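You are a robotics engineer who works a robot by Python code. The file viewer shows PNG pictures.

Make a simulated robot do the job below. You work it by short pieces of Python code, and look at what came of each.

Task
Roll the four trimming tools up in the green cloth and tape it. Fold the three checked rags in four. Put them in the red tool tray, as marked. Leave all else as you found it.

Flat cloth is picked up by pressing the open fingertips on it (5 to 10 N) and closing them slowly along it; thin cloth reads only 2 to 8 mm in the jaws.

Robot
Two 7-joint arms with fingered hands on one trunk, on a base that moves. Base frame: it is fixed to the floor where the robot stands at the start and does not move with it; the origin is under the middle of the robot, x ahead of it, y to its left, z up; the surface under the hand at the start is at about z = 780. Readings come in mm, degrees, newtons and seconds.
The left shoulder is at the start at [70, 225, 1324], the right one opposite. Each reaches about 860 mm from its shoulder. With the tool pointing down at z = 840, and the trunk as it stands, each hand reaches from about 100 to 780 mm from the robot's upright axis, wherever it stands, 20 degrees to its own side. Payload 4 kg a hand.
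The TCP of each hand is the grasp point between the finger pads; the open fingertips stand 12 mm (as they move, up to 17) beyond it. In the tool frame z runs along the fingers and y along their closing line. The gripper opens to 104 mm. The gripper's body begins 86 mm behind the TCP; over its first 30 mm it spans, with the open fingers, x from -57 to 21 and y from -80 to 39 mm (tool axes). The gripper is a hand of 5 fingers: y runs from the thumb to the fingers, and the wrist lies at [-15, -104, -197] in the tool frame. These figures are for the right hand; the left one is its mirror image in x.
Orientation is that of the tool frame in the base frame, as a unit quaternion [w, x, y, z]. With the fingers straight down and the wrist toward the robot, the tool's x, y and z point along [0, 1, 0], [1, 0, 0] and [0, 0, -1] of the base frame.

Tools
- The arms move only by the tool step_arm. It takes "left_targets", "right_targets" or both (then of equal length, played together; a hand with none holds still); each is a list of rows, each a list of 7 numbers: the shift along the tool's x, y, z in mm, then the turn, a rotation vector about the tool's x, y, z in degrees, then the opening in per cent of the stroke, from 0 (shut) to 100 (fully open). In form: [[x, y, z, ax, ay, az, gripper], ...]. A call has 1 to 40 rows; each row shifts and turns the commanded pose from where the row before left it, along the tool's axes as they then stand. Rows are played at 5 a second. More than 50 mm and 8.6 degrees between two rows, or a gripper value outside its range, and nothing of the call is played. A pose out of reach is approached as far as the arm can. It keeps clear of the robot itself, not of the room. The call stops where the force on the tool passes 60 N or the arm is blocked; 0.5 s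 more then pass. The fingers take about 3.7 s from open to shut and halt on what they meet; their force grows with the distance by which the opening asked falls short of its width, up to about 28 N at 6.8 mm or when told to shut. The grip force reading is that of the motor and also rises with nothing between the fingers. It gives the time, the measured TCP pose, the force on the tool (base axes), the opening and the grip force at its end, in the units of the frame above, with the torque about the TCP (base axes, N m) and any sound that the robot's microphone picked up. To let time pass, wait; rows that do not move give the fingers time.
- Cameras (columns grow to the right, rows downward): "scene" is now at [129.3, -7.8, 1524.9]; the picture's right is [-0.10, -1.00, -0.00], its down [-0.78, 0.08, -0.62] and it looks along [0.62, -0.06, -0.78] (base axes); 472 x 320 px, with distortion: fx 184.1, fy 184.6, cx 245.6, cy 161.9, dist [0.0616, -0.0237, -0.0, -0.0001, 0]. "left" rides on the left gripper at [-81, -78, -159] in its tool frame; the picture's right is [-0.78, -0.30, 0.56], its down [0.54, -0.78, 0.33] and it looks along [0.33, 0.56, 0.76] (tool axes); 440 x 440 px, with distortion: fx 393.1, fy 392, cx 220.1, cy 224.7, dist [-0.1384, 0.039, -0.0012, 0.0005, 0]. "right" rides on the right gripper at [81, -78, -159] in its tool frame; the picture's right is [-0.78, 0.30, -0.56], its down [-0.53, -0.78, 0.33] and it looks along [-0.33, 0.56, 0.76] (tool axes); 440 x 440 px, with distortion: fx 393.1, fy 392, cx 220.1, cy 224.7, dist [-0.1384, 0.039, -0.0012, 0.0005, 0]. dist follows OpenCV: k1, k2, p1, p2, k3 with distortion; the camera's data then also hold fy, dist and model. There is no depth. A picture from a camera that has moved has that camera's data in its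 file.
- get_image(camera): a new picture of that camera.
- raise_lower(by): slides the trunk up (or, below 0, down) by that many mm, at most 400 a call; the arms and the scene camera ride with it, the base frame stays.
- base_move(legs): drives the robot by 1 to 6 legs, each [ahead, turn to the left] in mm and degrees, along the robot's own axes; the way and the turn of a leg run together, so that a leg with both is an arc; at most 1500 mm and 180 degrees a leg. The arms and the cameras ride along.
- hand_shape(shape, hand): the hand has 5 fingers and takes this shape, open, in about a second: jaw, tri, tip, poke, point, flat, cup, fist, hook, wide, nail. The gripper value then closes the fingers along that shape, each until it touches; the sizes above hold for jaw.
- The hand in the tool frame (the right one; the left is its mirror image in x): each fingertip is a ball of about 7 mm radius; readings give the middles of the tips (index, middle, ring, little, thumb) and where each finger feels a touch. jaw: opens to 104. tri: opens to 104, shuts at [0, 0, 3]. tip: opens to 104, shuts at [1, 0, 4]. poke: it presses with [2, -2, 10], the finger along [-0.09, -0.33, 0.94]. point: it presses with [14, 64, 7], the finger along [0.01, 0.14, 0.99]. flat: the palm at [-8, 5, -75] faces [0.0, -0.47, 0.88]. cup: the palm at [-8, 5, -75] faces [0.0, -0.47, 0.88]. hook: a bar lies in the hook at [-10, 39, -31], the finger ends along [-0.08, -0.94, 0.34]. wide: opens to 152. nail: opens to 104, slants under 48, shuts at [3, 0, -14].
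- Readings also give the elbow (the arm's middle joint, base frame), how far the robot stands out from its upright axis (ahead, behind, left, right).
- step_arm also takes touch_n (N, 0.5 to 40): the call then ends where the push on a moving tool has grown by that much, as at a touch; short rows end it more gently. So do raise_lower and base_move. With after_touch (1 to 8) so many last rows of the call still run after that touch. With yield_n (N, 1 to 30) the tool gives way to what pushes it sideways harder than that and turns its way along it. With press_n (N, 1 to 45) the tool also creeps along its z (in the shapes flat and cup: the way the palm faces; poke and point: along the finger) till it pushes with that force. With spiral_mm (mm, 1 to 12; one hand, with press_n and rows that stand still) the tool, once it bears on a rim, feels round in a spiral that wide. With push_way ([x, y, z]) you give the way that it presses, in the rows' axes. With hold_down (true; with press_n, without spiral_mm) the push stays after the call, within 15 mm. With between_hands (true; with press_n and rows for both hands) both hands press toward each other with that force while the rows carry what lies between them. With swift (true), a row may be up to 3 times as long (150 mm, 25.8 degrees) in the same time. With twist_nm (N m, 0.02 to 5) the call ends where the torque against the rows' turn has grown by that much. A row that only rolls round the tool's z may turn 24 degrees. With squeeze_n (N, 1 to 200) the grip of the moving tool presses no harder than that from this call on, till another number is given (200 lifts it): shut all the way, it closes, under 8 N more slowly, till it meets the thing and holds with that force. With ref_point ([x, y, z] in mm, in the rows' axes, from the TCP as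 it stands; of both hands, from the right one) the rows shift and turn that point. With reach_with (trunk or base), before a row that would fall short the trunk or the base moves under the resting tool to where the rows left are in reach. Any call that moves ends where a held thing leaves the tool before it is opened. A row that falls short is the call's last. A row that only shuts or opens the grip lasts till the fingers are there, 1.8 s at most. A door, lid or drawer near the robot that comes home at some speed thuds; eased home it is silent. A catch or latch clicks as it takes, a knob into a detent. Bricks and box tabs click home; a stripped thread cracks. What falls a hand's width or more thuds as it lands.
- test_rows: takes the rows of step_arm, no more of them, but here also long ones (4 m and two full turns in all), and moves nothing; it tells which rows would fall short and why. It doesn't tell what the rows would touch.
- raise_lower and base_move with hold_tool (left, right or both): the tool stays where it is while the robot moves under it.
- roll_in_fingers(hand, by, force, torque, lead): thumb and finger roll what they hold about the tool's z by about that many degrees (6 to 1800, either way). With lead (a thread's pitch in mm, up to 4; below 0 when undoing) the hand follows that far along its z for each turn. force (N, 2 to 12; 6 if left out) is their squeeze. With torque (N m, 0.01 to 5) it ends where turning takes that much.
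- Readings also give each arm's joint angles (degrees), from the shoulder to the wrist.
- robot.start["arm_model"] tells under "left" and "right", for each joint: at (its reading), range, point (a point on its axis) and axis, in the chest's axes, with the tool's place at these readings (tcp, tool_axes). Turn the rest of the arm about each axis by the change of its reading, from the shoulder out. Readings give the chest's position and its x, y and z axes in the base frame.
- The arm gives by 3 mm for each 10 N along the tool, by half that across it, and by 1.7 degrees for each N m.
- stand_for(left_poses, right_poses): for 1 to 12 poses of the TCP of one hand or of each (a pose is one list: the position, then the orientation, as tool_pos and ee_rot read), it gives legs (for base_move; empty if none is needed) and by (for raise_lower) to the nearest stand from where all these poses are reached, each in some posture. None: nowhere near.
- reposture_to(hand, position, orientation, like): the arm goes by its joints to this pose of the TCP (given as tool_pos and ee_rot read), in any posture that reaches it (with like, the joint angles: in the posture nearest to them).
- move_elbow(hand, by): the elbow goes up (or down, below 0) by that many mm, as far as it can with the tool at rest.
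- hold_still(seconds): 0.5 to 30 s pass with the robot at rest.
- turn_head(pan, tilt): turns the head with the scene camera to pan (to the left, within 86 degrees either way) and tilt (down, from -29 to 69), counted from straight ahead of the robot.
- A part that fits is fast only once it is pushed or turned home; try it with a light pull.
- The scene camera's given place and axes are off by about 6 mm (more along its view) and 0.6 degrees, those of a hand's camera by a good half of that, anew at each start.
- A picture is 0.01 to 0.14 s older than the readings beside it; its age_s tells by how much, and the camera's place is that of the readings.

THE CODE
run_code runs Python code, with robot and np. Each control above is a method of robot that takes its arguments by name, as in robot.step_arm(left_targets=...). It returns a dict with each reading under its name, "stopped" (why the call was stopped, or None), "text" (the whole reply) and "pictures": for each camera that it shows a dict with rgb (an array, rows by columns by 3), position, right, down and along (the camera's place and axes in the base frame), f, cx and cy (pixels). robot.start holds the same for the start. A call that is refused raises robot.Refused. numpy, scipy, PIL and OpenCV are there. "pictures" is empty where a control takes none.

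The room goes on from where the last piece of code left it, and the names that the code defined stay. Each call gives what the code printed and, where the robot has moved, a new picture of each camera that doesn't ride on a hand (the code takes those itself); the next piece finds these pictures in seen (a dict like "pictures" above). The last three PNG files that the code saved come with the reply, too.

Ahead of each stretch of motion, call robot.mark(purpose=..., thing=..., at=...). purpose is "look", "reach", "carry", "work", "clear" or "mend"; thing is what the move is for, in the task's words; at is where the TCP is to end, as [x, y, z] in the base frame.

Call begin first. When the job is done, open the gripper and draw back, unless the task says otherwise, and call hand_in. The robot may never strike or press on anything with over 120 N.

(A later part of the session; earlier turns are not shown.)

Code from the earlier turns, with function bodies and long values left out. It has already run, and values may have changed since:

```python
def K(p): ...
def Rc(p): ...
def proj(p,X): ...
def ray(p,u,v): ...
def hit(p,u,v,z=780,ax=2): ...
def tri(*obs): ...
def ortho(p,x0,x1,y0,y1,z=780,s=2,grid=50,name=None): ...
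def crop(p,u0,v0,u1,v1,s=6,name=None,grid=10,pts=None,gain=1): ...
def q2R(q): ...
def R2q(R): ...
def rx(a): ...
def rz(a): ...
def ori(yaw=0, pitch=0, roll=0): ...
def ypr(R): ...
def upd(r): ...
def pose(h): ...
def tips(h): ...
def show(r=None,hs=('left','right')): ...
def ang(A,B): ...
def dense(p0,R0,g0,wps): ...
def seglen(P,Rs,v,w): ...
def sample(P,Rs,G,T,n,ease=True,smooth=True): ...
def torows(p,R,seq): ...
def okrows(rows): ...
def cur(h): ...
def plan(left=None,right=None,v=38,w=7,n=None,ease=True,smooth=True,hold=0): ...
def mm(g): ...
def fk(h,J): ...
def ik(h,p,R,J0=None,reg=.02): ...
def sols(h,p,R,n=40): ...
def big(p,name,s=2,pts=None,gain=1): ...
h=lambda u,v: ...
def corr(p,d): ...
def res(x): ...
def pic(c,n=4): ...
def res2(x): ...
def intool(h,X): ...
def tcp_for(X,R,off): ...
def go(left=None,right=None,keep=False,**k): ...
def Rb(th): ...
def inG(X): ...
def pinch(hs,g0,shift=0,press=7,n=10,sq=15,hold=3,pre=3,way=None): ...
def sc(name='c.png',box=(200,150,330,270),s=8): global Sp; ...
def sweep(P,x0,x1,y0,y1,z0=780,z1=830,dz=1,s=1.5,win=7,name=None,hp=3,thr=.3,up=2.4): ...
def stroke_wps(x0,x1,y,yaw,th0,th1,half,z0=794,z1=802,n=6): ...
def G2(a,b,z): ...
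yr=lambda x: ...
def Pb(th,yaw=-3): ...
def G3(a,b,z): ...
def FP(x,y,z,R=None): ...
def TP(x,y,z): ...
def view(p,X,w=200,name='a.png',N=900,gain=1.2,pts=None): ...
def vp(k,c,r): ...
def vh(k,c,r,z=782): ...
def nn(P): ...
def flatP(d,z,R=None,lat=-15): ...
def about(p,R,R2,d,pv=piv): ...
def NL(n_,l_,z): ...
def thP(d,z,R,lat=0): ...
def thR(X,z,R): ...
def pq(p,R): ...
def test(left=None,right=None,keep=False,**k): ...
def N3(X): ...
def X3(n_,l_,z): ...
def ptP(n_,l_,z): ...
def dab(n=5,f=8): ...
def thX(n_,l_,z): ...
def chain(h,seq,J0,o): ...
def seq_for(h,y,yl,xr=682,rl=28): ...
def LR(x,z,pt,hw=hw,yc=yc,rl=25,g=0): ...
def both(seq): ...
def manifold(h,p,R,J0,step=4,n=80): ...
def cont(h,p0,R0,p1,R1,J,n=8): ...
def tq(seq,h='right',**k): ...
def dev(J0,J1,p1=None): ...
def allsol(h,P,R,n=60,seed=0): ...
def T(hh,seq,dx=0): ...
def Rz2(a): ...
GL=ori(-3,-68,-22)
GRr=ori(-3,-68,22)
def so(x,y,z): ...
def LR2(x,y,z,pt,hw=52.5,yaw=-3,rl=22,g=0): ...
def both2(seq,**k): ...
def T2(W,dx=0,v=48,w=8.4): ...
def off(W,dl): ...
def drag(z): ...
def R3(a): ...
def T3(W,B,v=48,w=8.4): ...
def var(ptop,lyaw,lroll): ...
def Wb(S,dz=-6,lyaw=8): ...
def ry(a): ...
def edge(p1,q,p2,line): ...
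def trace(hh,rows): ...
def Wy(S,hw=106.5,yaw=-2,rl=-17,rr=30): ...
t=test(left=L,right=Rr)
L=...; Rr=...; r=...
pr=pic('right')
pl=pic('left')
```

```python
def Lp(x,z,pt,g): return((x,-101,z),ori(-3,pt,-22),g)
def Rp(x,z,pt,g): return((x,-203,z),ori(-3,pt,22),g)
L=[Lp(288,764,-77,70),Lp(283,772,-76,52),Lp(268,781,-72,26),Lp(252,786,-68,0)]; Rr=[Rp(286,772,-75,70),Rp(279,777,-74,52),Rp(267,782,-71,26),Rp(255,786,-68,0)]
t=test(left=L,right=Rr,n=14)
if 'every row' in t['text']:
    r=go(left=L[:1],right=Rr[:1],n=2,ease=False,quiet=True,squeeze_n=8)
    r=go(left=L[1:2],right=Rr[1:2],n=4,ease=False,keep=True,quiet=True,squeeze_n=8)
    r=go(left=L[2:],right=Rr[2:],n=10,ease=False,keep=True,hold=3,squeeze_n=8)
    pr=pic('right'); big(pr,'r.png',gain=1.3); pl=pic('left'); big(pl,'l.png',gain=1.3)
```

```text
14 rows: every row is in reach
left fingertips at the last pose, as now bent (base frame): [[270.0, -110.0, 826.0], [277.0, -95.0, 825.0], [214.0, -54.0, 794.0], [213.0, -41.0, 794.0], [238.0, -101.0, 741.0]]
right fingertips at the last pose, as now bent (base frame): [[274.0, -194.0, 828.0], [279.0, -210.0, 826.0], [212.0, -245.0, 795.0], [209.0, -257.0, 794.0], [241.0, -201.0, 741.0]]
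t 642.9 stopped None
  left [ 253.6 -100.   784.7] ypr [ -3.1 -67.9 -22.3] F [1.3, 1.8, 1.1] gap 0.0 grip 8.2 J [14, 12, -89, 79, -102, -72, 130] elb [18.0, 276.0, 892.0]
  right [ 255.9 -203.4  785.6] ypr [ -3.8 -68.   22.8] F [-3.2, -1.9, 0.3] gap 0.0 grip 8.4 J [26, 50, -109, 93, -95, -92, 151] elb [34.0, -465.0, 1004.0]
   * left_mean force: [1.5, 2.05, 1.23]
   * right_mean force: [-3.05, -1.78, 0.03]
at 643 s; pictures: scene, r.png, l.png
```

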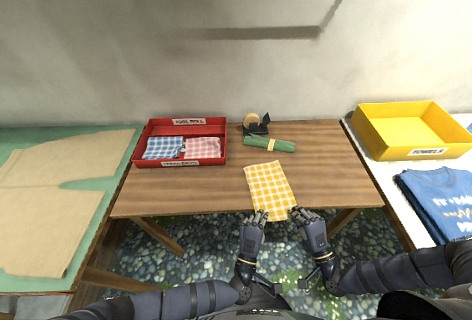

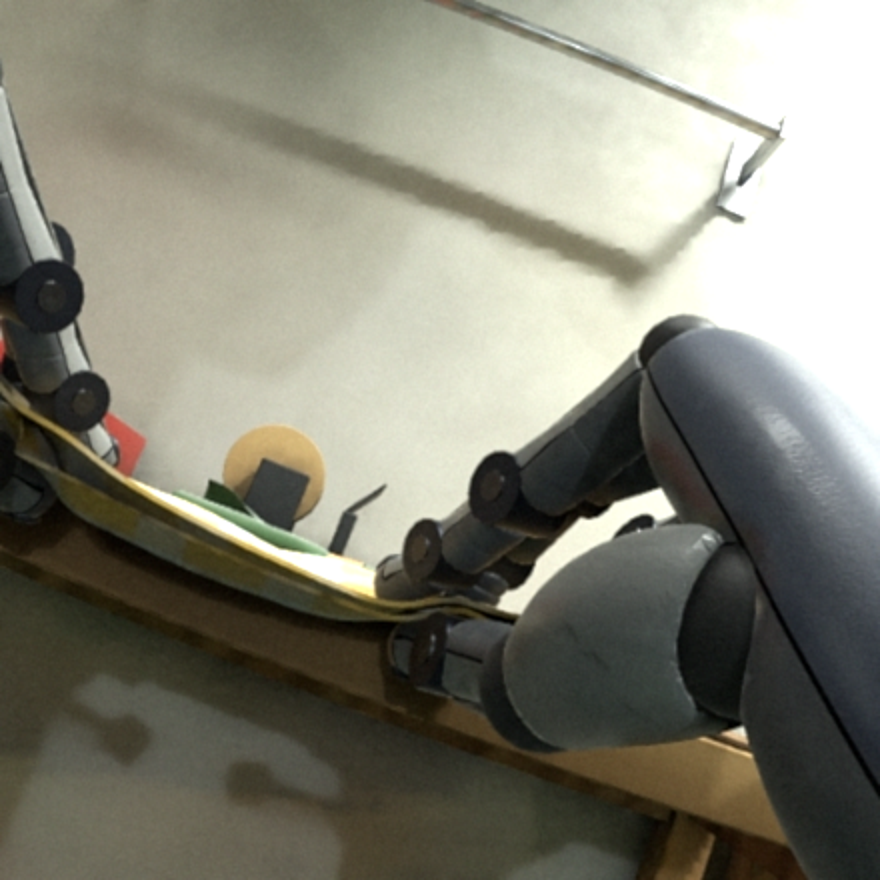

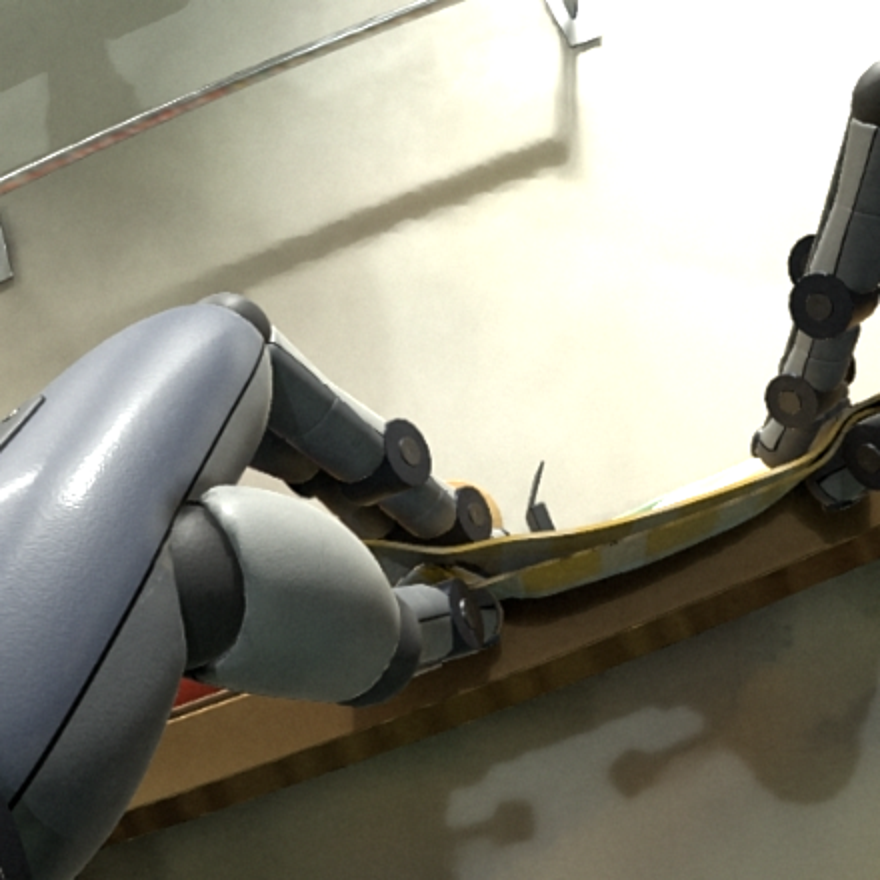

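```python
W=both2([(260,-151,818,-66),(292,-142,895,-58),(358,-110,1000,-42),(410,-10,1085,-24),(420,135,1105,-8)],hw=51.5)
Wt=both2([(535,135,1045,-2),(560,135,1028,-2),(600,135,1005,-5),(645,135,915,-20),(600,135,830,-20),(530,135,950,-20)],hw=51.5)
T3(Wt,(-20,0,0)); t=test(**W,v=26)
if 'every row' in t['text']:
    robot.mark(purpose='carry',thing='yellow checked rag',at=[532,135,1105])
    r=go(**W,v=26)
    if not r['stopped']:
        r=upd(robot.base_move(legs=[[112,0]])); show(r)
    pr=pic('right'); big(pr,'r.png',gain=1.3); pl=pic('left'); big(pl,'l.png',gain=1.3); ps=pic('scene',6); view(ps,[540,135,930],450,'a.png',gain=1.3)
```

```text
0 35 ['left hand would fall short: row 8, 9, 10, 11, 12 (row 8: joint 4 at its end (1 is at the shoulder); short by 27.0 mm and 4.0 degrees; another posture of the arm reaches the last pose; with reach_with the robot looks for a place fr']
23 rows: every row is in reach
left fingertips at the last pose, as now bent (base frame): [[424.0, 175.0, 1105.0], [428.0, 192.0, 1098.0], [411.0, 232.0, 1150.0], [410.0, 244.0, 1151.0], [415.0, 186.0, 1100.0]]
right fingertips at the last pose, as now bent (base frame): [[419.0, 96.0, 1103.0], [422.0, 79.0, 1096.0], [401.0, 41.0, 1148.0], [400.0, 28.0, 1150.0], [408.0, 87.0, 1098.0]]
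t 648.1 stopped None
  left [ 422.6  186.4 1105.2] ypr [ -3.   -7.9 -22.2] F [0.2, 0.2, 0.4] gap 0.0 grip 7.7 J [50, 47, -26, 117, 59, -83, 49] elb [131.0, 459.0, 1074.0]
  right [ 417.3   85.8 1103.2] ypr [-2.8 -8.  21.9] F [-3.2, -0.5, 0.1] gap 0.0 grip 7.5 J [91, 17, -81, 106, 47, -80, 98] elb [261.0, -301.0, 1216.0]
t 650.1 stopped None
  left [ 532.8  186.  1105.9] ypr [ -3.   -8.  -22.2] F [0.6, -1.6, 0.8] gap 0.0 grip 7.8 J [50, 47, -26, 117, 59, -83, 49] elb [243.0, 459.0, 1074.0]
  right [ 527.6   85.6 1104.1] ypr [-2.8 -7.9 21.9] F [-1.7, 0.2, -1.6] gap 0.0 grip 8.6 J [91, 17, -81, 106, 47, -80, 98] elb [372.0, -301.0, 1216.0]
at 653 s; pictures: scene, r.png, l.png, a.png
```

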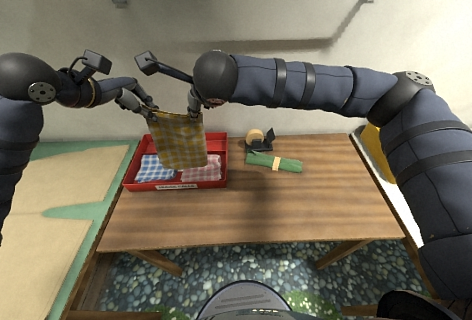

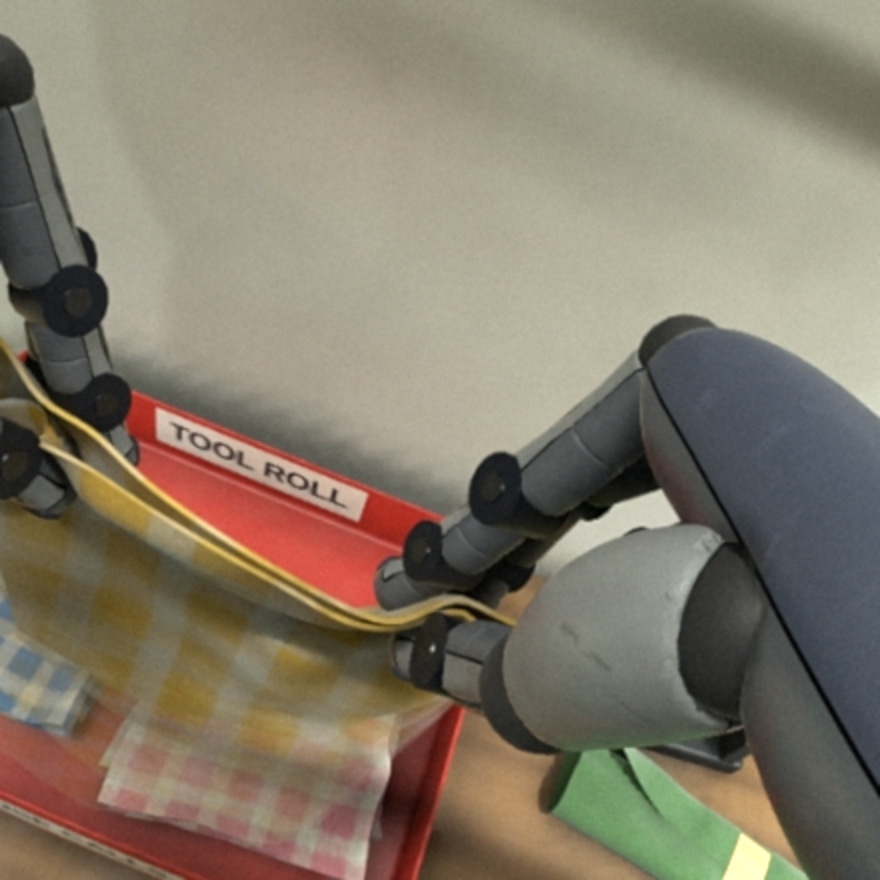

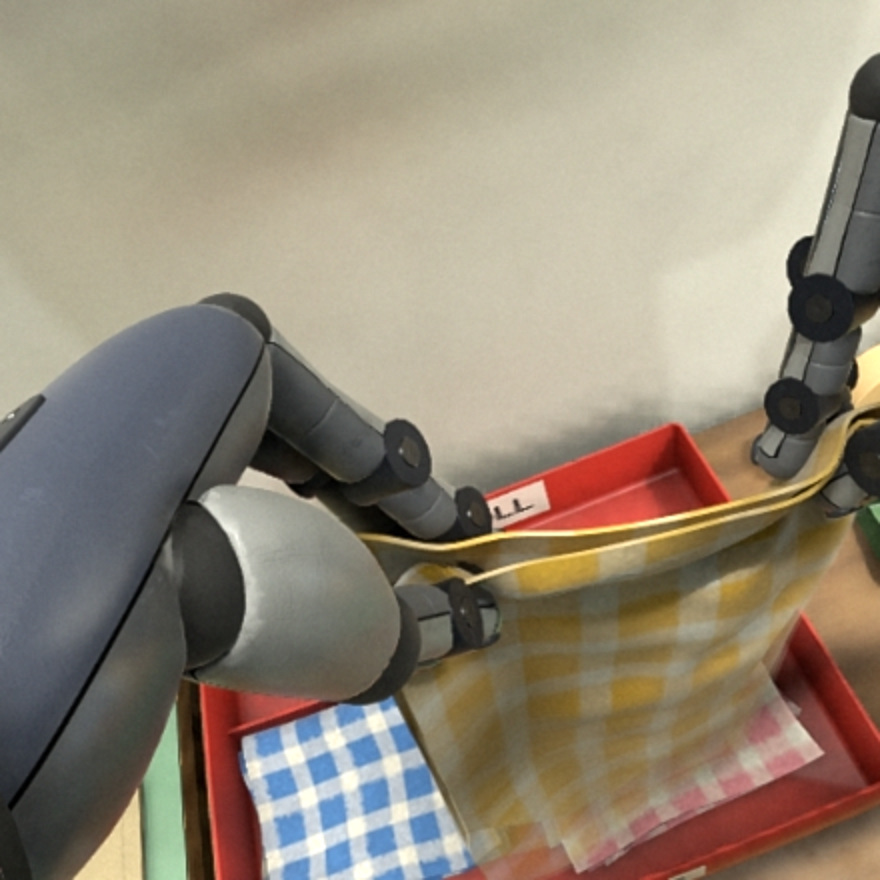

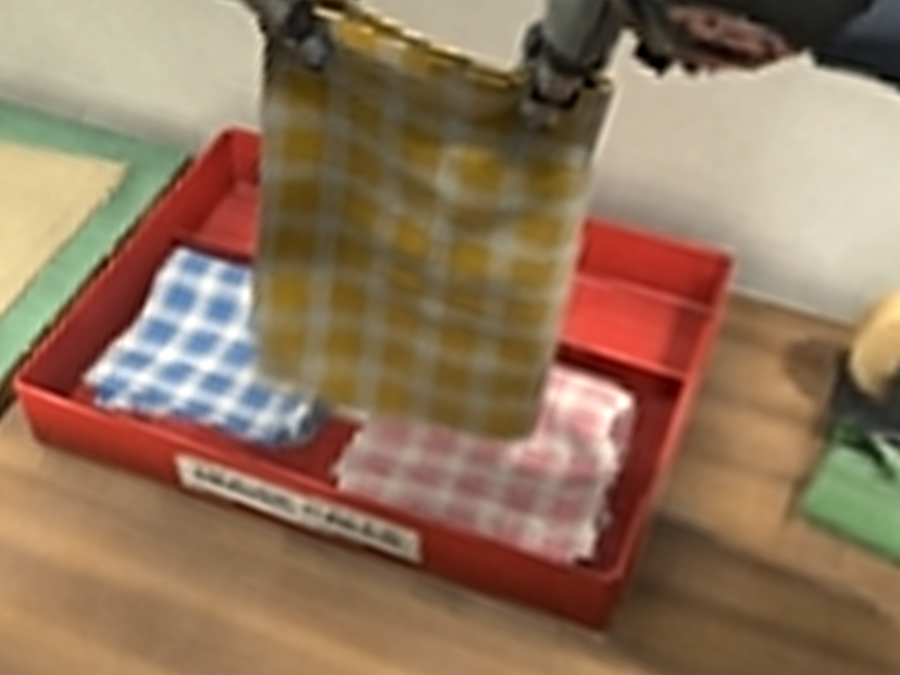

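```python
ps=pic('scene',8); view(ps,[540,135,930],450,'a.png',gain=1.4); pl=pic('left',4); big(pl,'l.png',gain=1.4); pr=pic('right',4); big(pr,'r.png',gain=1.4)
print('pink near R',tri((pl,*h(822,752)),(pr,*h(362,880))),'near L',tri((pl,*h(578,872)),(pr,*h(98,803))))
```

```text
pink near R (array([525. ,  48. , 803.2]), [1.1, 1.1]) near L (array([522.9, 199.7, 789.7]), [0.3, 0.3])
at 654 s; pictures: a.png, l.png, r.png
```

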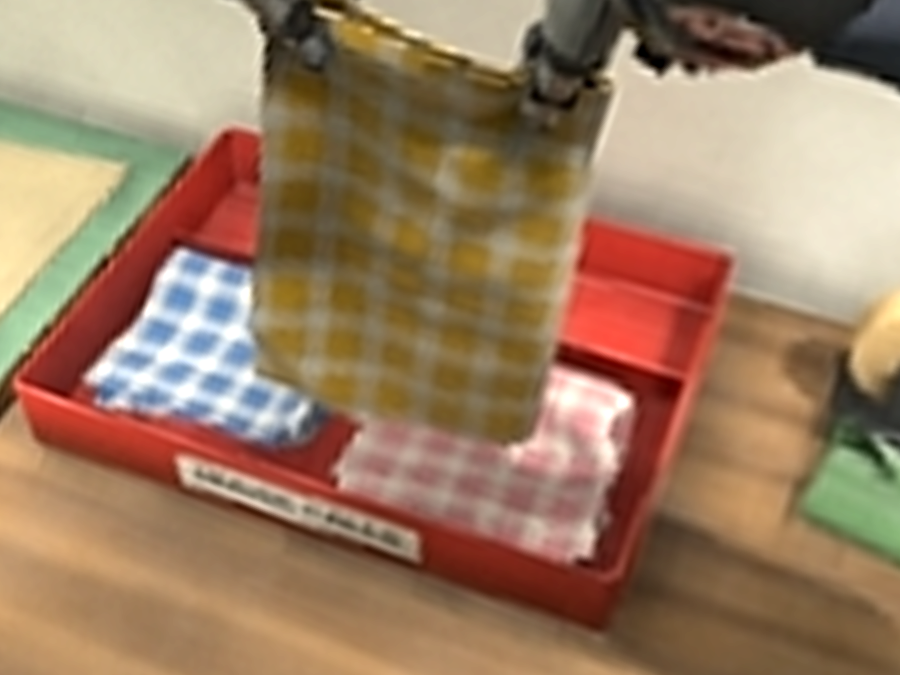

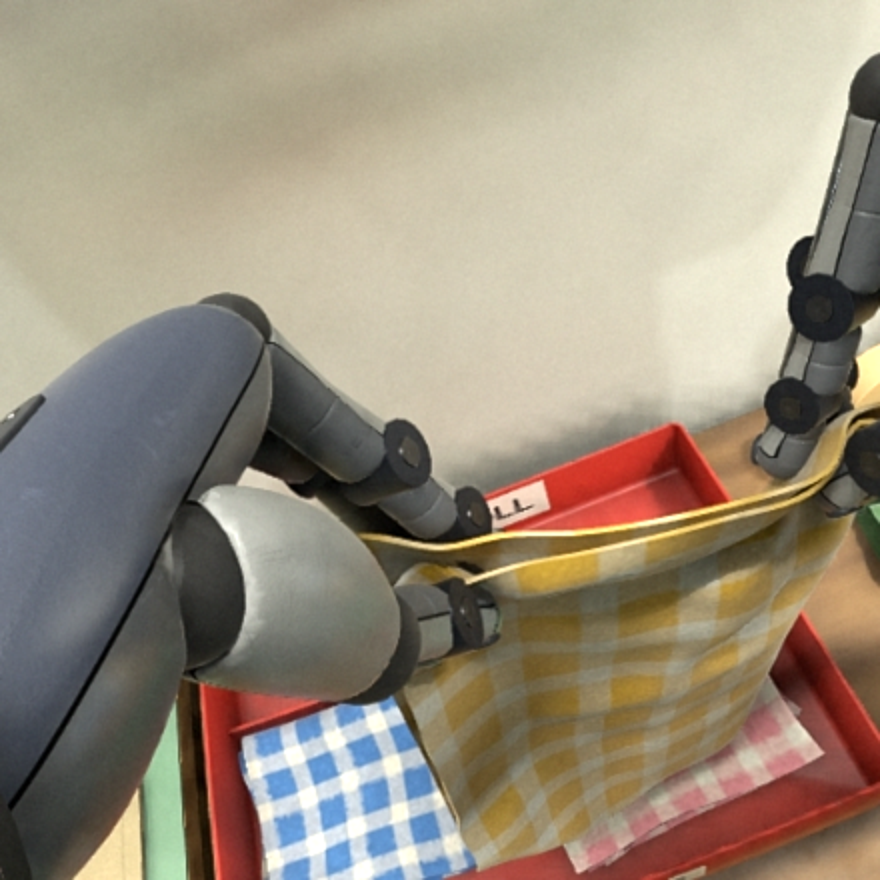

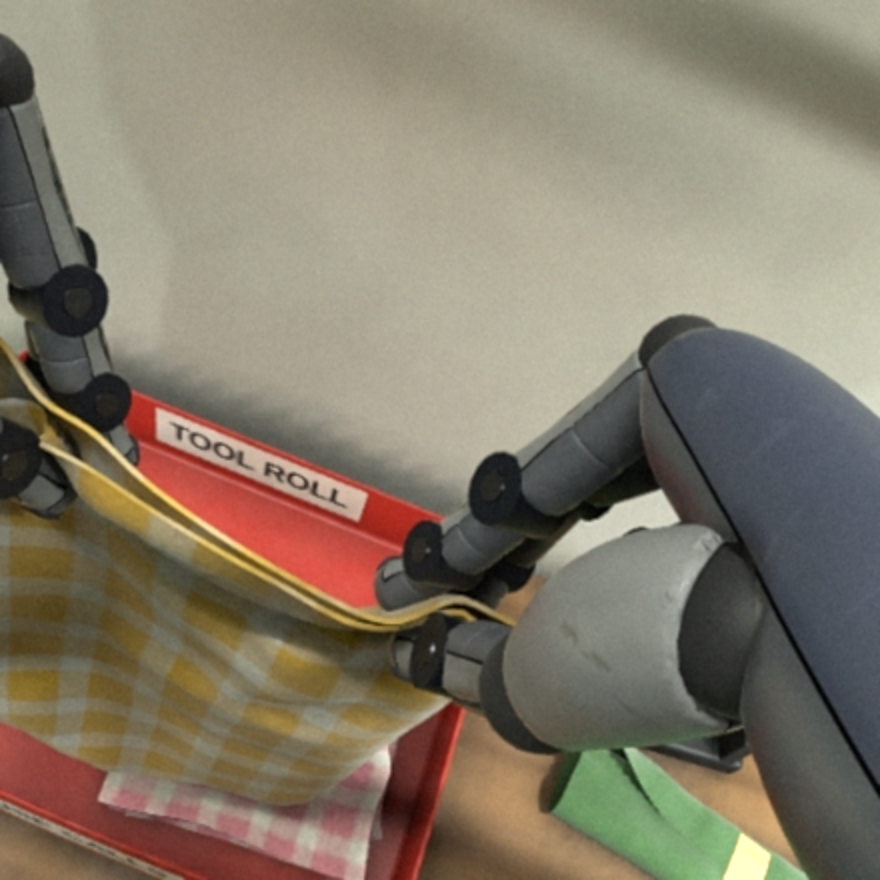

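```python
for z in(860,870,880): print(z,[vh('a',*q,z).round().tolist() for q in[(528,440),(500,444),(400,422),(320,398),(258,372)]],[hit(pr,*h(*q),z).round().tolist() for q in[(305,803),(130,770)]],[hit(pl,*h(*q),z).round().tolist() for q in[(478,867),(565,845),(725,748)]])
```

```text
860 [[544.0, 92.0, 860.0], [537.0, 106.0, 860.0], [534.0, 161.0, 860.0], [536.0, 209.0, 860.0], [543.0, 249.0, 860.0]] [[541.0, 93.0, 860.0], [529.0, 179.0, 860.0]] [[530.0, 242.0, 860.0], [523.0, 197.0, 860.0], [534.0, 105.0, 860.0]]
870 [[536.0, 90.0, 870.0], [529.0, 104.0, 870.0], [527.0, 158.0, 870.0], [529.0, 205.0, 870.0], [535.0, 244.0, 870.0]] [[538.0, 93.0, 870.0], [526.0, 177.0, 870.0]] [[528.0, 240.0, 870.0], [521.0, 197.0, 870.0], [532.0, 106.0, 870.0]]
880 [[528.0, 89.0, 880.0], [521.0, 102.0, 880.0], [519.0, 155.0, 880.0], [521.0, 201.0, 880.0], [528.0, 240.0, 880.0]] [[536.0, 94.0, 880.0], [524.0, 176.0, 880.0]] [[525.0, 239.0, 880.0], [519.0, 196.0, 880.0], [529.0, 108.0, 880.0]]
at 654 s; pictures: none, as the robot has not moved
```

```python
def Wc(S,dz=-10): return off(both2(S,hw=51),[(0,0,dz)]*len(S))
W=Wc([(523,130,1052,-3),(532,130,1040,-2),(556,130,1030,-2),(584,130,1014,-4),(604,130,994,-6)])
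T2({k:W[k]+Wc([(632,130,955,-12),(645,130,912,-20),(625,130,876,-22),(595,130,830,-20),(530,130,950,-20)])[k] for k in W},0,30,6)
t=test(**W,v=14)
if 'every row' in t['text']:
    robot.mark(purpose='work',thing='yellow checked rag',at=[604,130,990])
    r=go(**W,v=14)
    pr=pic('right'); big(pr,'r.png',gain=1.3); pl=pic('left'); big(pl,'l.png',gain=1.3); ps=pic('scene',8); view(ps,[565,135,840],300,'a.png',gain=1.5)
```

```text
0 19 ['every row is in reach']
14 rows: every row is in reach
left fingertips at the last pose, as now bent (base frame): [[610.0, 170.0, 984.0], [614.0, 187.0, 976.0], [601.0, 229.0, 1035.0], [600.0, 242.0, 1034.0], [600.0, 181.0, 978.0]]
right fingertips at the last pose, as now bent (base frame): [[604.0, 90.0, 993.0], [606.0, 73.0, 986.0], [590.0, 32.0, 1044.0], [588.0, 19.0, 1044.0], [593.0, 80.0, 988.0]]
t 657.4 stopped None
  left [607.9 181.1 983. ] ypr [ -2.9  -6.  -22.1] F [-1.2, 1.1, 0.3] gap 0.0 grip 8.5 J [44, 39, -33, 99, 50, -67, 38] elb [245.0, 425.0, 1030.0]
  right [602.2  79.4 993.1] ypr [-3.  -6.  21.9] F [-3.3, -0.3, -0.4] gap 0.0 grip 7.5 J [80, 15, -86, 90, 40, -65, 92] elb [370.0, -294.0, 1154.0]
at 658 s; pictures: scene, r.png, l.png, a.png
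```

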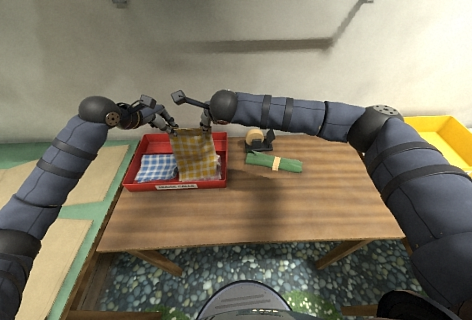

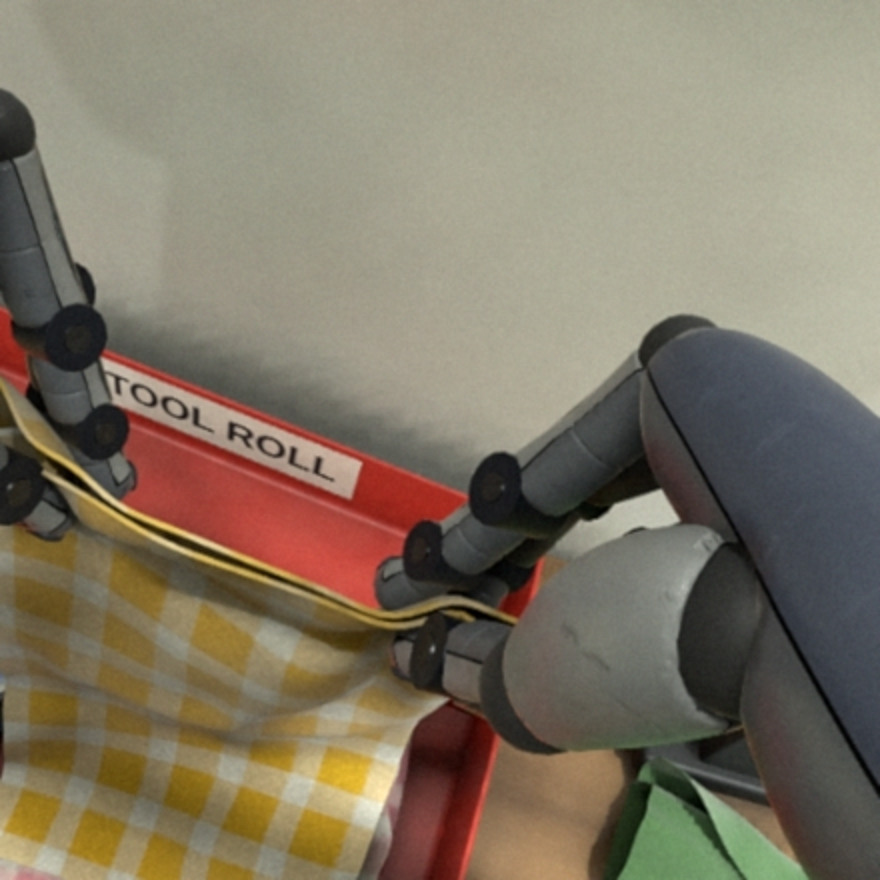

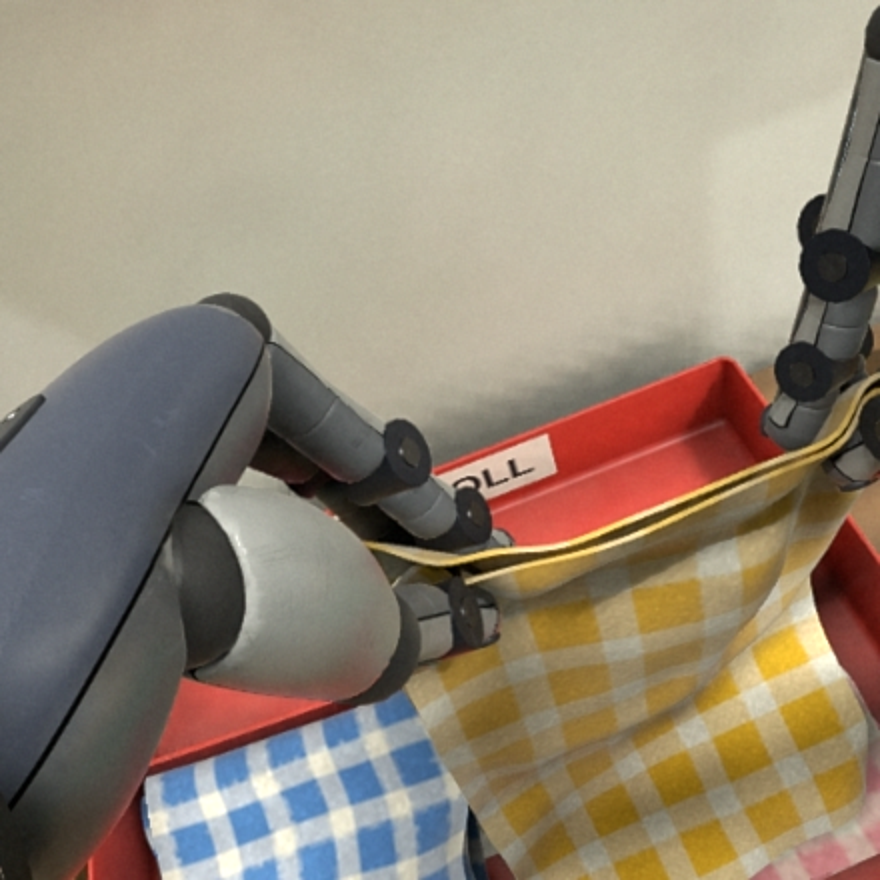

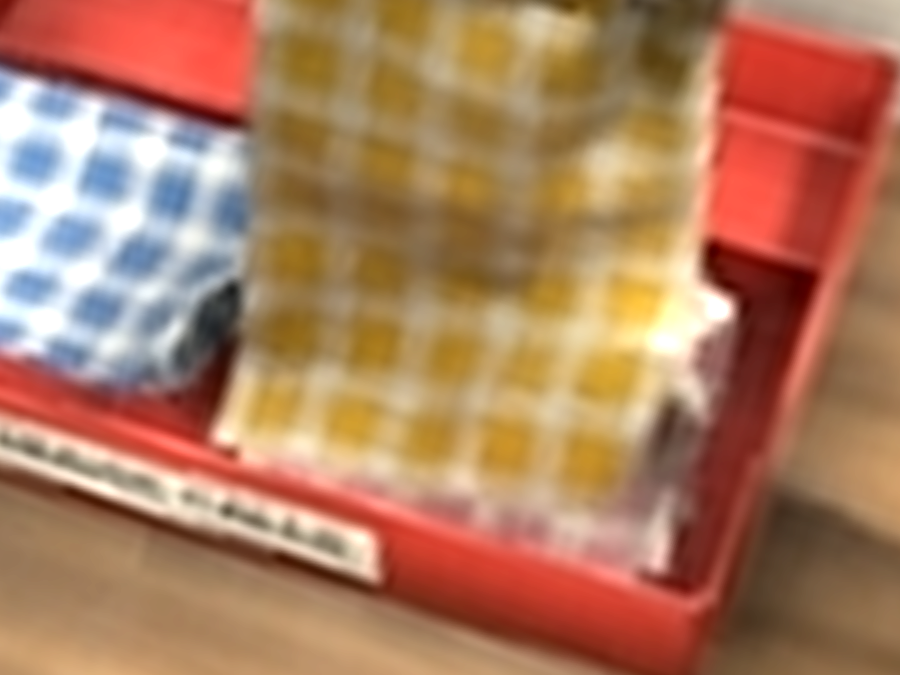

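```python
print([vh('a',*q,z).round().tolist() for q,z in[((215,440),793),((245,452),795),((420,495),800),((620,512),805)]])
W=Wc([(628,130,958,-12),(640,130,920,-20),(618,131,884,-22),(585,132,838,-20)],dz=-8)
t=test(**W,v=16)
if 'every row' in t['text']:
    robot.mark(purpose='work',thing='yellow checked rag',at=[585,132,835])
    r=go(**W,v=16)
    pr=pic('right'); big(pr,'r.png',gain=1.2); pl=pic('left'); big(pl,'l.png',gain=1.2); ps=pic('scene',8); view(ps,[585,135,815],300,'a.png',gain=1.3)
```

```text
[[534.0, 210.0, 793.0], [530.0, 198.0, 795.0], [528.0, 134.0, 800.0], [538.0, 67.0, 805.0]]
14 rows: every row is in reach
left fingertips at the last pose, as now bent (base frame): [[590.0, 172.0, 831.0], [595.0, 189.0, 824.0], [569.0, 232.0, 878.0], [568.0, 245.0, 876.0], [581.0, 183.0, 824.0]]
right fingertips at the last pose, as now bent (base frame): [[584.0, 92.0, 839.0], [587.0, 75.0, 832.0], [558.0, 34.0, 886.0], [556.0, 21.0, 885.0], [574.0, 82.0, 831.0]]
t 660.8 stopped None
  left [587.7 183.5 830.7] ypr [ -3.1 -19.9 -22. ] F [1.2, 0.9, 3.1] gap 0.0 grip 7.5 J [19, 37, -32, 96, 33, -33, 34] elb [155.0, 417.0, 960.0]
  right [582.6  81.6 838.4] ypr [ -3.1 -20.2  22.3] F [-2.5, -1.9, -1.2] gap 0.0 grip 7.9 J [61, 14, -96, 86, -2, -57, 112] elb [335.0, -286.0, 1050.0]
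at 661 s; pictures: scene, r.png, l.png, a.png
```

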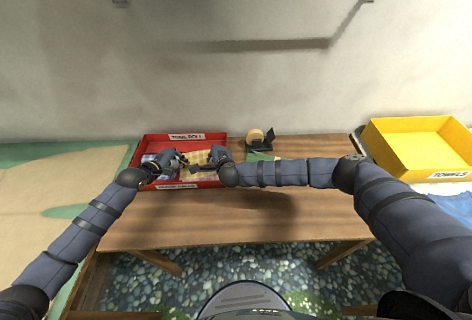

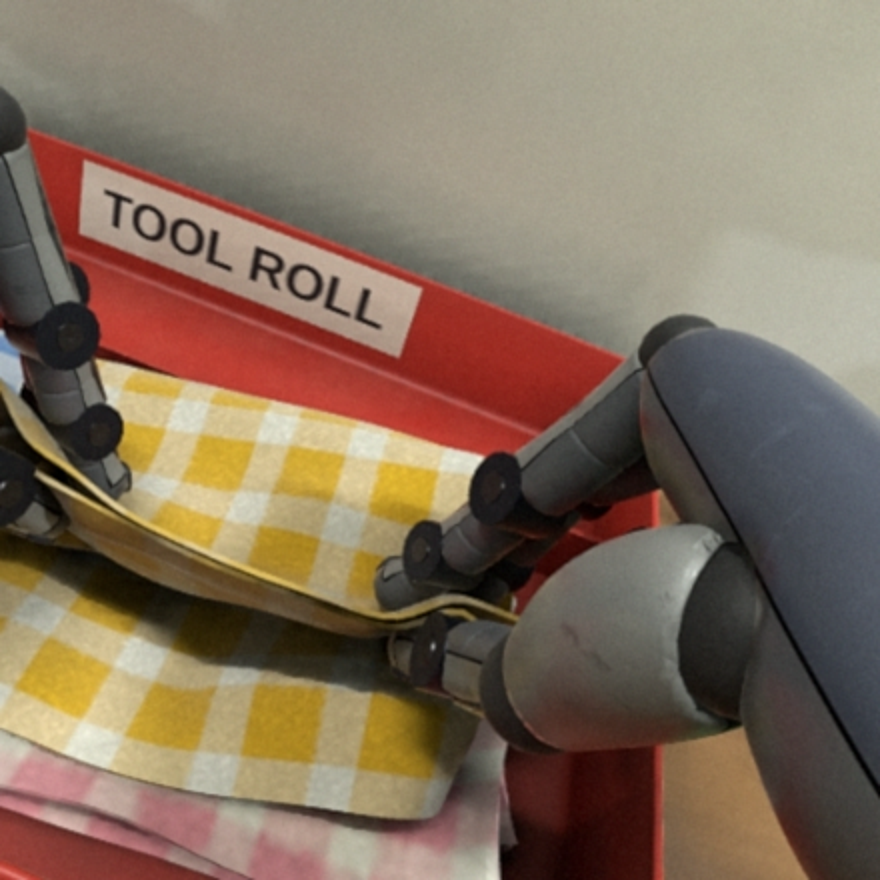

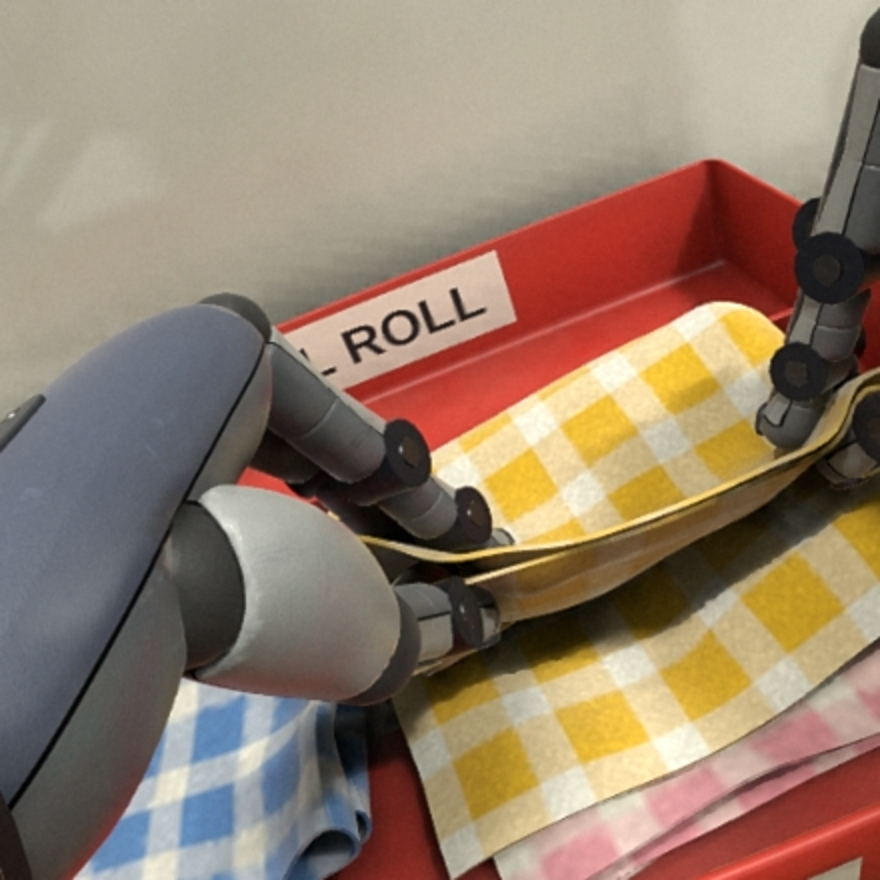

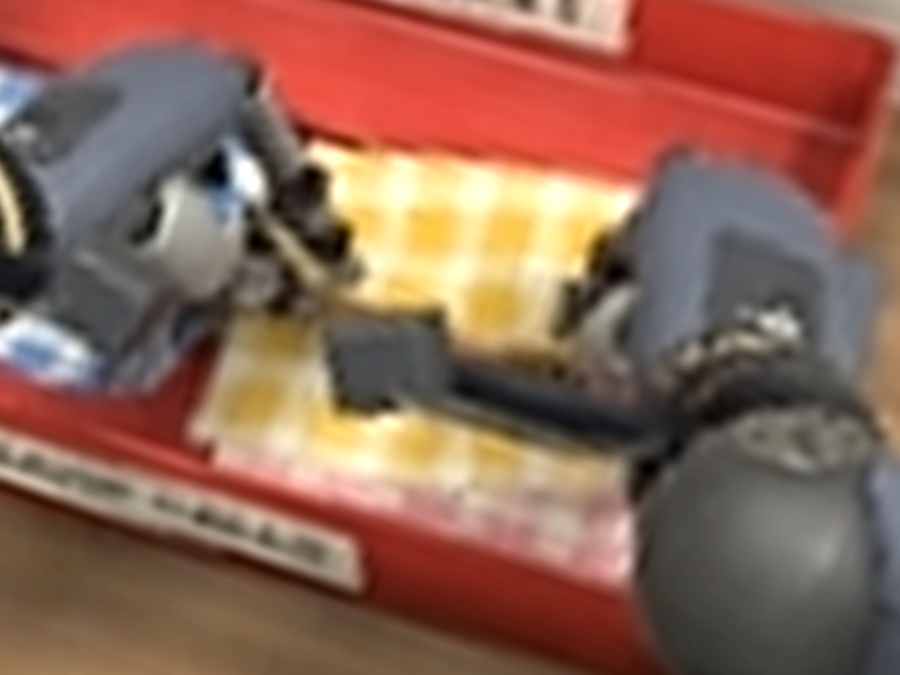

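```python
print('L',tri((pl,*h(452,878)),vp('a',190,432)),'R',hit(pr,*h(430,818),806).round(),'mid',tri((pl,*h(775,718)),(pr,*h(95,765))),tri((pl,*h(850,660)),(pr,*h(210,797))))
print('fold',tri((pl,*h(617,349)),(pr,*h(272,402))),tri((pl,*h(700,307)),(pr,*h(370,424))),tri((pl,*h(520,402)),(pr,*h(200,383))))
```

```text
L (array([534.5, 210.2, 797.5]), [0.6, 0.6]) R [547.  68. 806.] mid (array([519.5, 138. , 834.3]), [0.1, 0.1]) (array([525.5, 116.8, 827.7]), [1.0, 1.0])
fold (array([581.4, 132.6, 880.7]), [0.3, 0.3]) (array([583.7, 112.2, 881.4]), [0.4, 0.4]) (array([596. , 152.9, 867.7]), [0.2, 0.2])
at 661 s; pictures: none, as the robot has not moved
```

```python
robot.mark(purpose='clear',thing='yellow checked rag',at=[510,100,960])
r=go(left=[((574,184,829),ori(-3,-19,-22),0)],right=[((574,83,837),ori(-3,-19,22),0)],n=2,quiet=True)
r=go(left=[((574,185,831),ori(-3,-16,-22),28)],right=[((574,83,839),ori(-3,-16,22),28)],n=6,ease=False,quiet=True,keep=True)
L=[((555,188,846),ori(-3,-13,-22),32),((535,192,882),ori(-3,-14,-22),38),((510,190,965),ori(-8,-15,-15),55)]
Rr=[((556,80,853),ori(-3,-13,22),32),((533,62,888),ori(-2,-15,22),38),((470,-60,975),ori(0,-18,18),45)]
t=test(left=L,right=Rr,v=20)
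if 'every row' in t['text']:
    r=go(left=L,right=Rr,v=20)
    pr=pic('right'); big(pr,'r.png'); pl=pic('left'); big(pl,'l.png'); ps=pic('scene',8); view(ps,[600,200,810],480,'a.png',gain=1.1)
```

```text
14 rows: every row is in reach
left fingertips at the last pose, as now bent (base frame): [[529.0, 178.0, 968.0], [532.0, 195.0, 964.0], [496.0, 231.0, 1008.0], [495.0, 244.0, 1011.0], [489.0, 192.0, 956.0]]
right fingertips at the last pose, as now bent (base frame): [[490.0, -50.0, 980.0], [492.0, -68.0, 975.0], [449.0, -101.0, 1016.0], [448.0, -114.0, 1018.0], [449.0, -59.0, 965.0]]
t 667.5 stopped None
  left [509.7 190.3 964.9] ypr [ -7.4 -14.9 -15.5] F [1.0, 2.3, 0.1] gap 55.9 grip 0.0 J [23, 50, -26, 124, 39, -61, 43] elb [154.0, 473.0, 1016.0]
  right [469.7 -60.3 974.9] ypr [ -0.2 -17.8  18. ] F [-2.7, -2.0, -1.4] gap 46.0 grip 0.2 J [73, 45, -92, 133, 15, -74, 102] elb [287.0, -444.0, 1135.0]
at 668 s; pictures: scene, r.png, l.png, a.png
```

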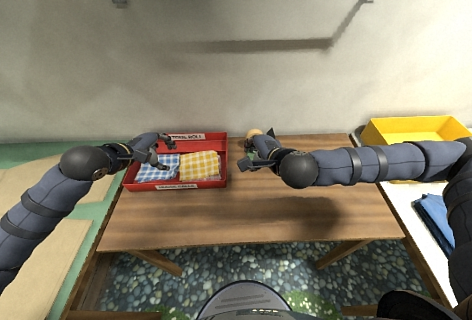

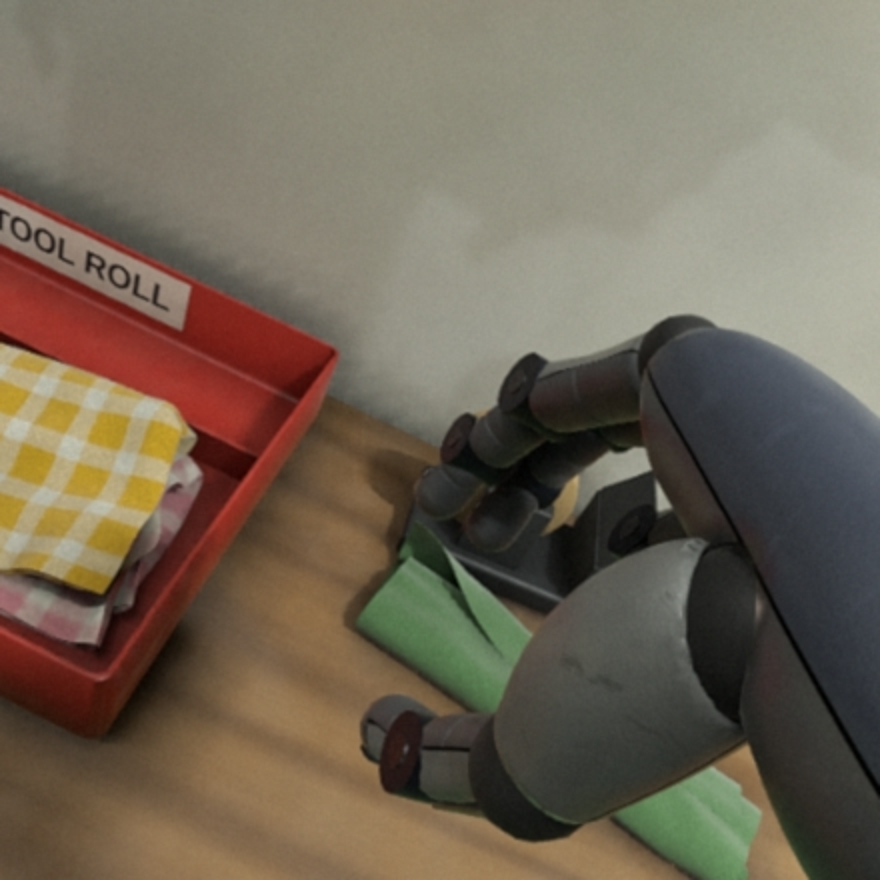

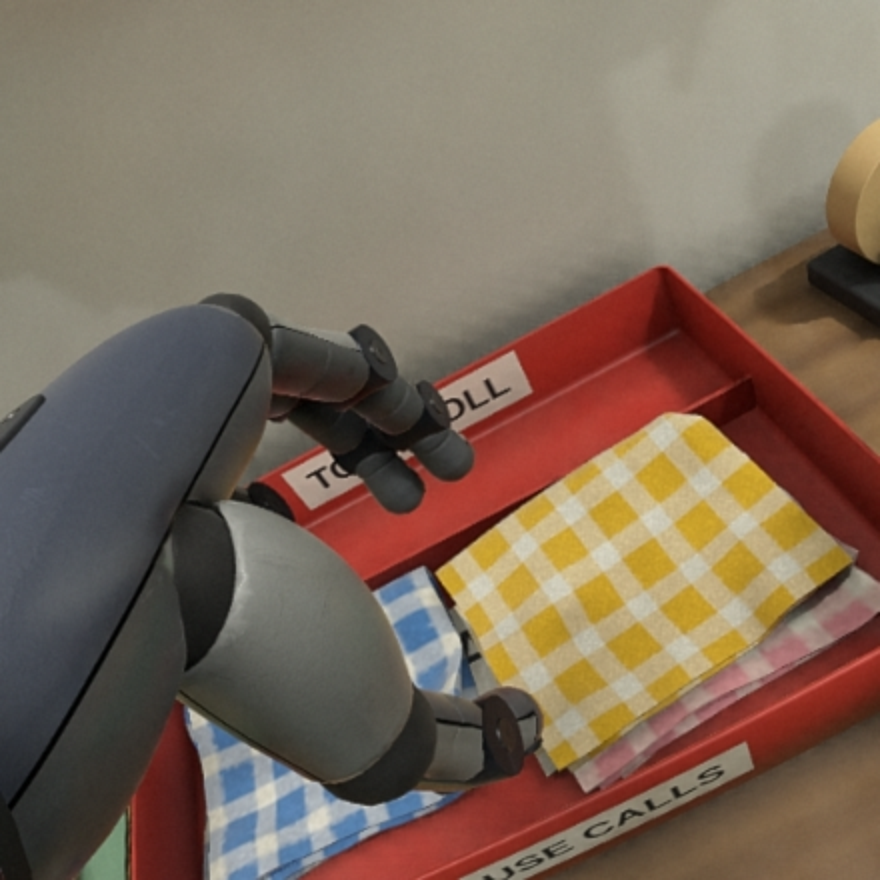

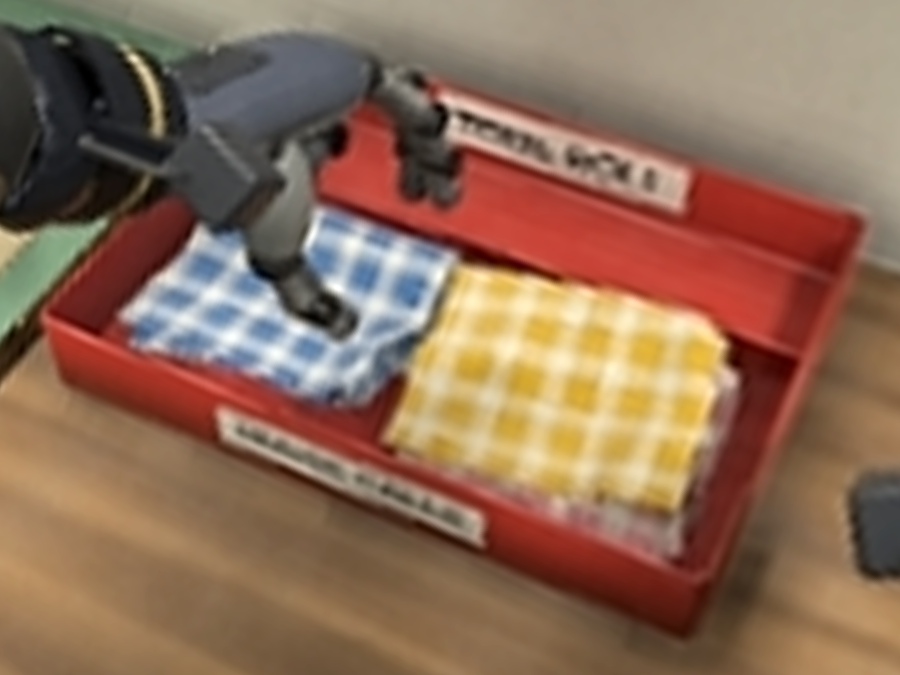

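```python
print('yellow far L',tri((pl,*h(437,572)),vp('a',460,266)),'far R',tri((pl,*h(665,413)),(pr,*h(168,402))),'near R',tri((pl,*h(852,562)),(pr,*h(103,592))))
print('tray back R rim',tri((pl,*h(662,266)),(pr,*h(338,352))),'floor',tri((pl,*h(677,329)),(pr,*h(298,402))),'div top',tri((pl,*h(750,376)),(pr,*h(256,456))))
for dx in(0,70,130):
  for hh in('left','right'):
    T(hh,[((580,-205,880),ori(-13,0,0),85),((580,-205,792),ori(-13,0,0),85),((580,-190,900),ori(-13,0,0),50),((690,150,900),ori(-3,-10,0),50),((712,215,800),ori(-3,-12,0),50)],dx)
```

```text
yellow far L (array([652.8, 215.8, 809.2]), [0.9, 0.9]) far R (array([646.5,  77.9, 835.6]), [0.4, 0.4]) near R (array([541.9,  54.6, 810.4]), [1.0, 1.0])
tray back R rim (array([752.5,  14.9, 834.4]), [0.8, 0.8]) floor (array([730.8,  25.2, 803.1]), [0.1, 0.1]) div top (array([652.6,  26.3, 820.2]), [0.1, 0.1])
left 0 39 left hand would fall short: row 8, 9, 10, 11, 12, 13, 14, 15, 16, 17, 18 (row 8: the arm would meet the other arm; short by 18.0 mm and 1.0 degrees; another posture of the arm reaches the last pose; with reach_with the robot looks for a place from which the ro
right 0 26 right hand would fall short: row 23, 24, 25, 26 (row 23: the arm is stretched; short by 23.0 mm and 1.0 degrees; no clear posture reaches the last pose from here; it does with the base 200.0 mm ahead and 0.0 to the left and the trunk moved by -300.0; with reac
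left 70 38 left hand would fall short: row 8, 9, 10, 11, 12, 13, 14, 15, 16, 17 (row 8: the arm would meet the other arm; short by 19.0 mm and 1.0 degrees; another posture of the arm reaches the last pose; with reach_with the robot looks for a place from which the rows a
right 70 24 right hand would fall short: row 22, 23, 24 (row 22: the arm would meet the other arm; short by 31.0 mm and 1.0 degrees; no clear posture reaches the last pose from here; it does with the base 100.0 mm ahead and 0.0 to the left and the trunk moved by -300.0; w
left 130 39 left hand would fall short: row 8, 9, 10, 11, 12, 13, 14, 15, 16, 17, 18 (row 8: the arm would meet the other arm; short by 11.0 mm and 1.0 degrees; another posture of the arm reaches the last pose; with reach_with the robot looks for a place from which the ro
right 130 24 right hand would fall short: row 22, 23, 24 (row 22: the arm would meet the other arm; short by 22.0 mm and 0.0 degrees; the last pose is in reach with the trunk moved by -200.0 mm; with reach_with the robot looks for a place from which the rows are in reach)
at 668 s; pictures: scene
```

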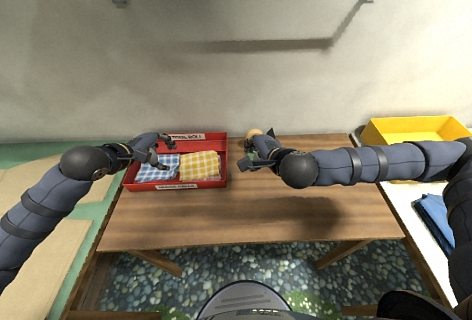

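```python
def job(dx): return [((560,-100,930),ori(-13,-8,0),70),((580,-205,880),ori(-13,0,0),85),((580,-205,792),ori(-13,0,0),85),((580,-190,900),ori(-13,0,0),50),((690,150,900),ori(-3,-10,0),50),((712,215,800),ori(-3,-12,0),50)]
for dx in(60,100,130):
    T2(dict(left=job(dx),right=[((420+dx,-420,1000),ori(0,-25,18),45)]*6),dx,140,24)
    T2(dict(right=job(dx),left=[((420+dx,450,1000),ori(0,-25,-18),45)]*6),dx,140,24)
```

```text
60 41 ['every row is in reach']
60 36 ["right hand would fall short: row 34, 35, 36 (row 34: the arm would meet the robot's body; short by 21.0 mm and 0.0 degrees; no clear posture reaches the last pose from here; it does with the base 100.0 mm ahead and 0.0 to the left"]
100 41 ['every row is in reach']
100 36 ["right hand would fall short: row 35, 36 (row 35: the arm would meet the robot's body; short by 31.0 mm and 0.0 degrees; no clear posture reaches the last pose from here; it does with the base 100.0 mm ahead and 0.0 to the left and"]
130 41 ['every row is in reach']
130 36 ["right hand would fall short: row 35, 36 (row 35: the arm would meet the robot's body; short by 14.0 mm and 0.0 degrees; the last pose is in reach with the trunk moved by -200.0 mm; with reach_with the robot looks for a place from "]
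at 668 s; pictures: scene
```

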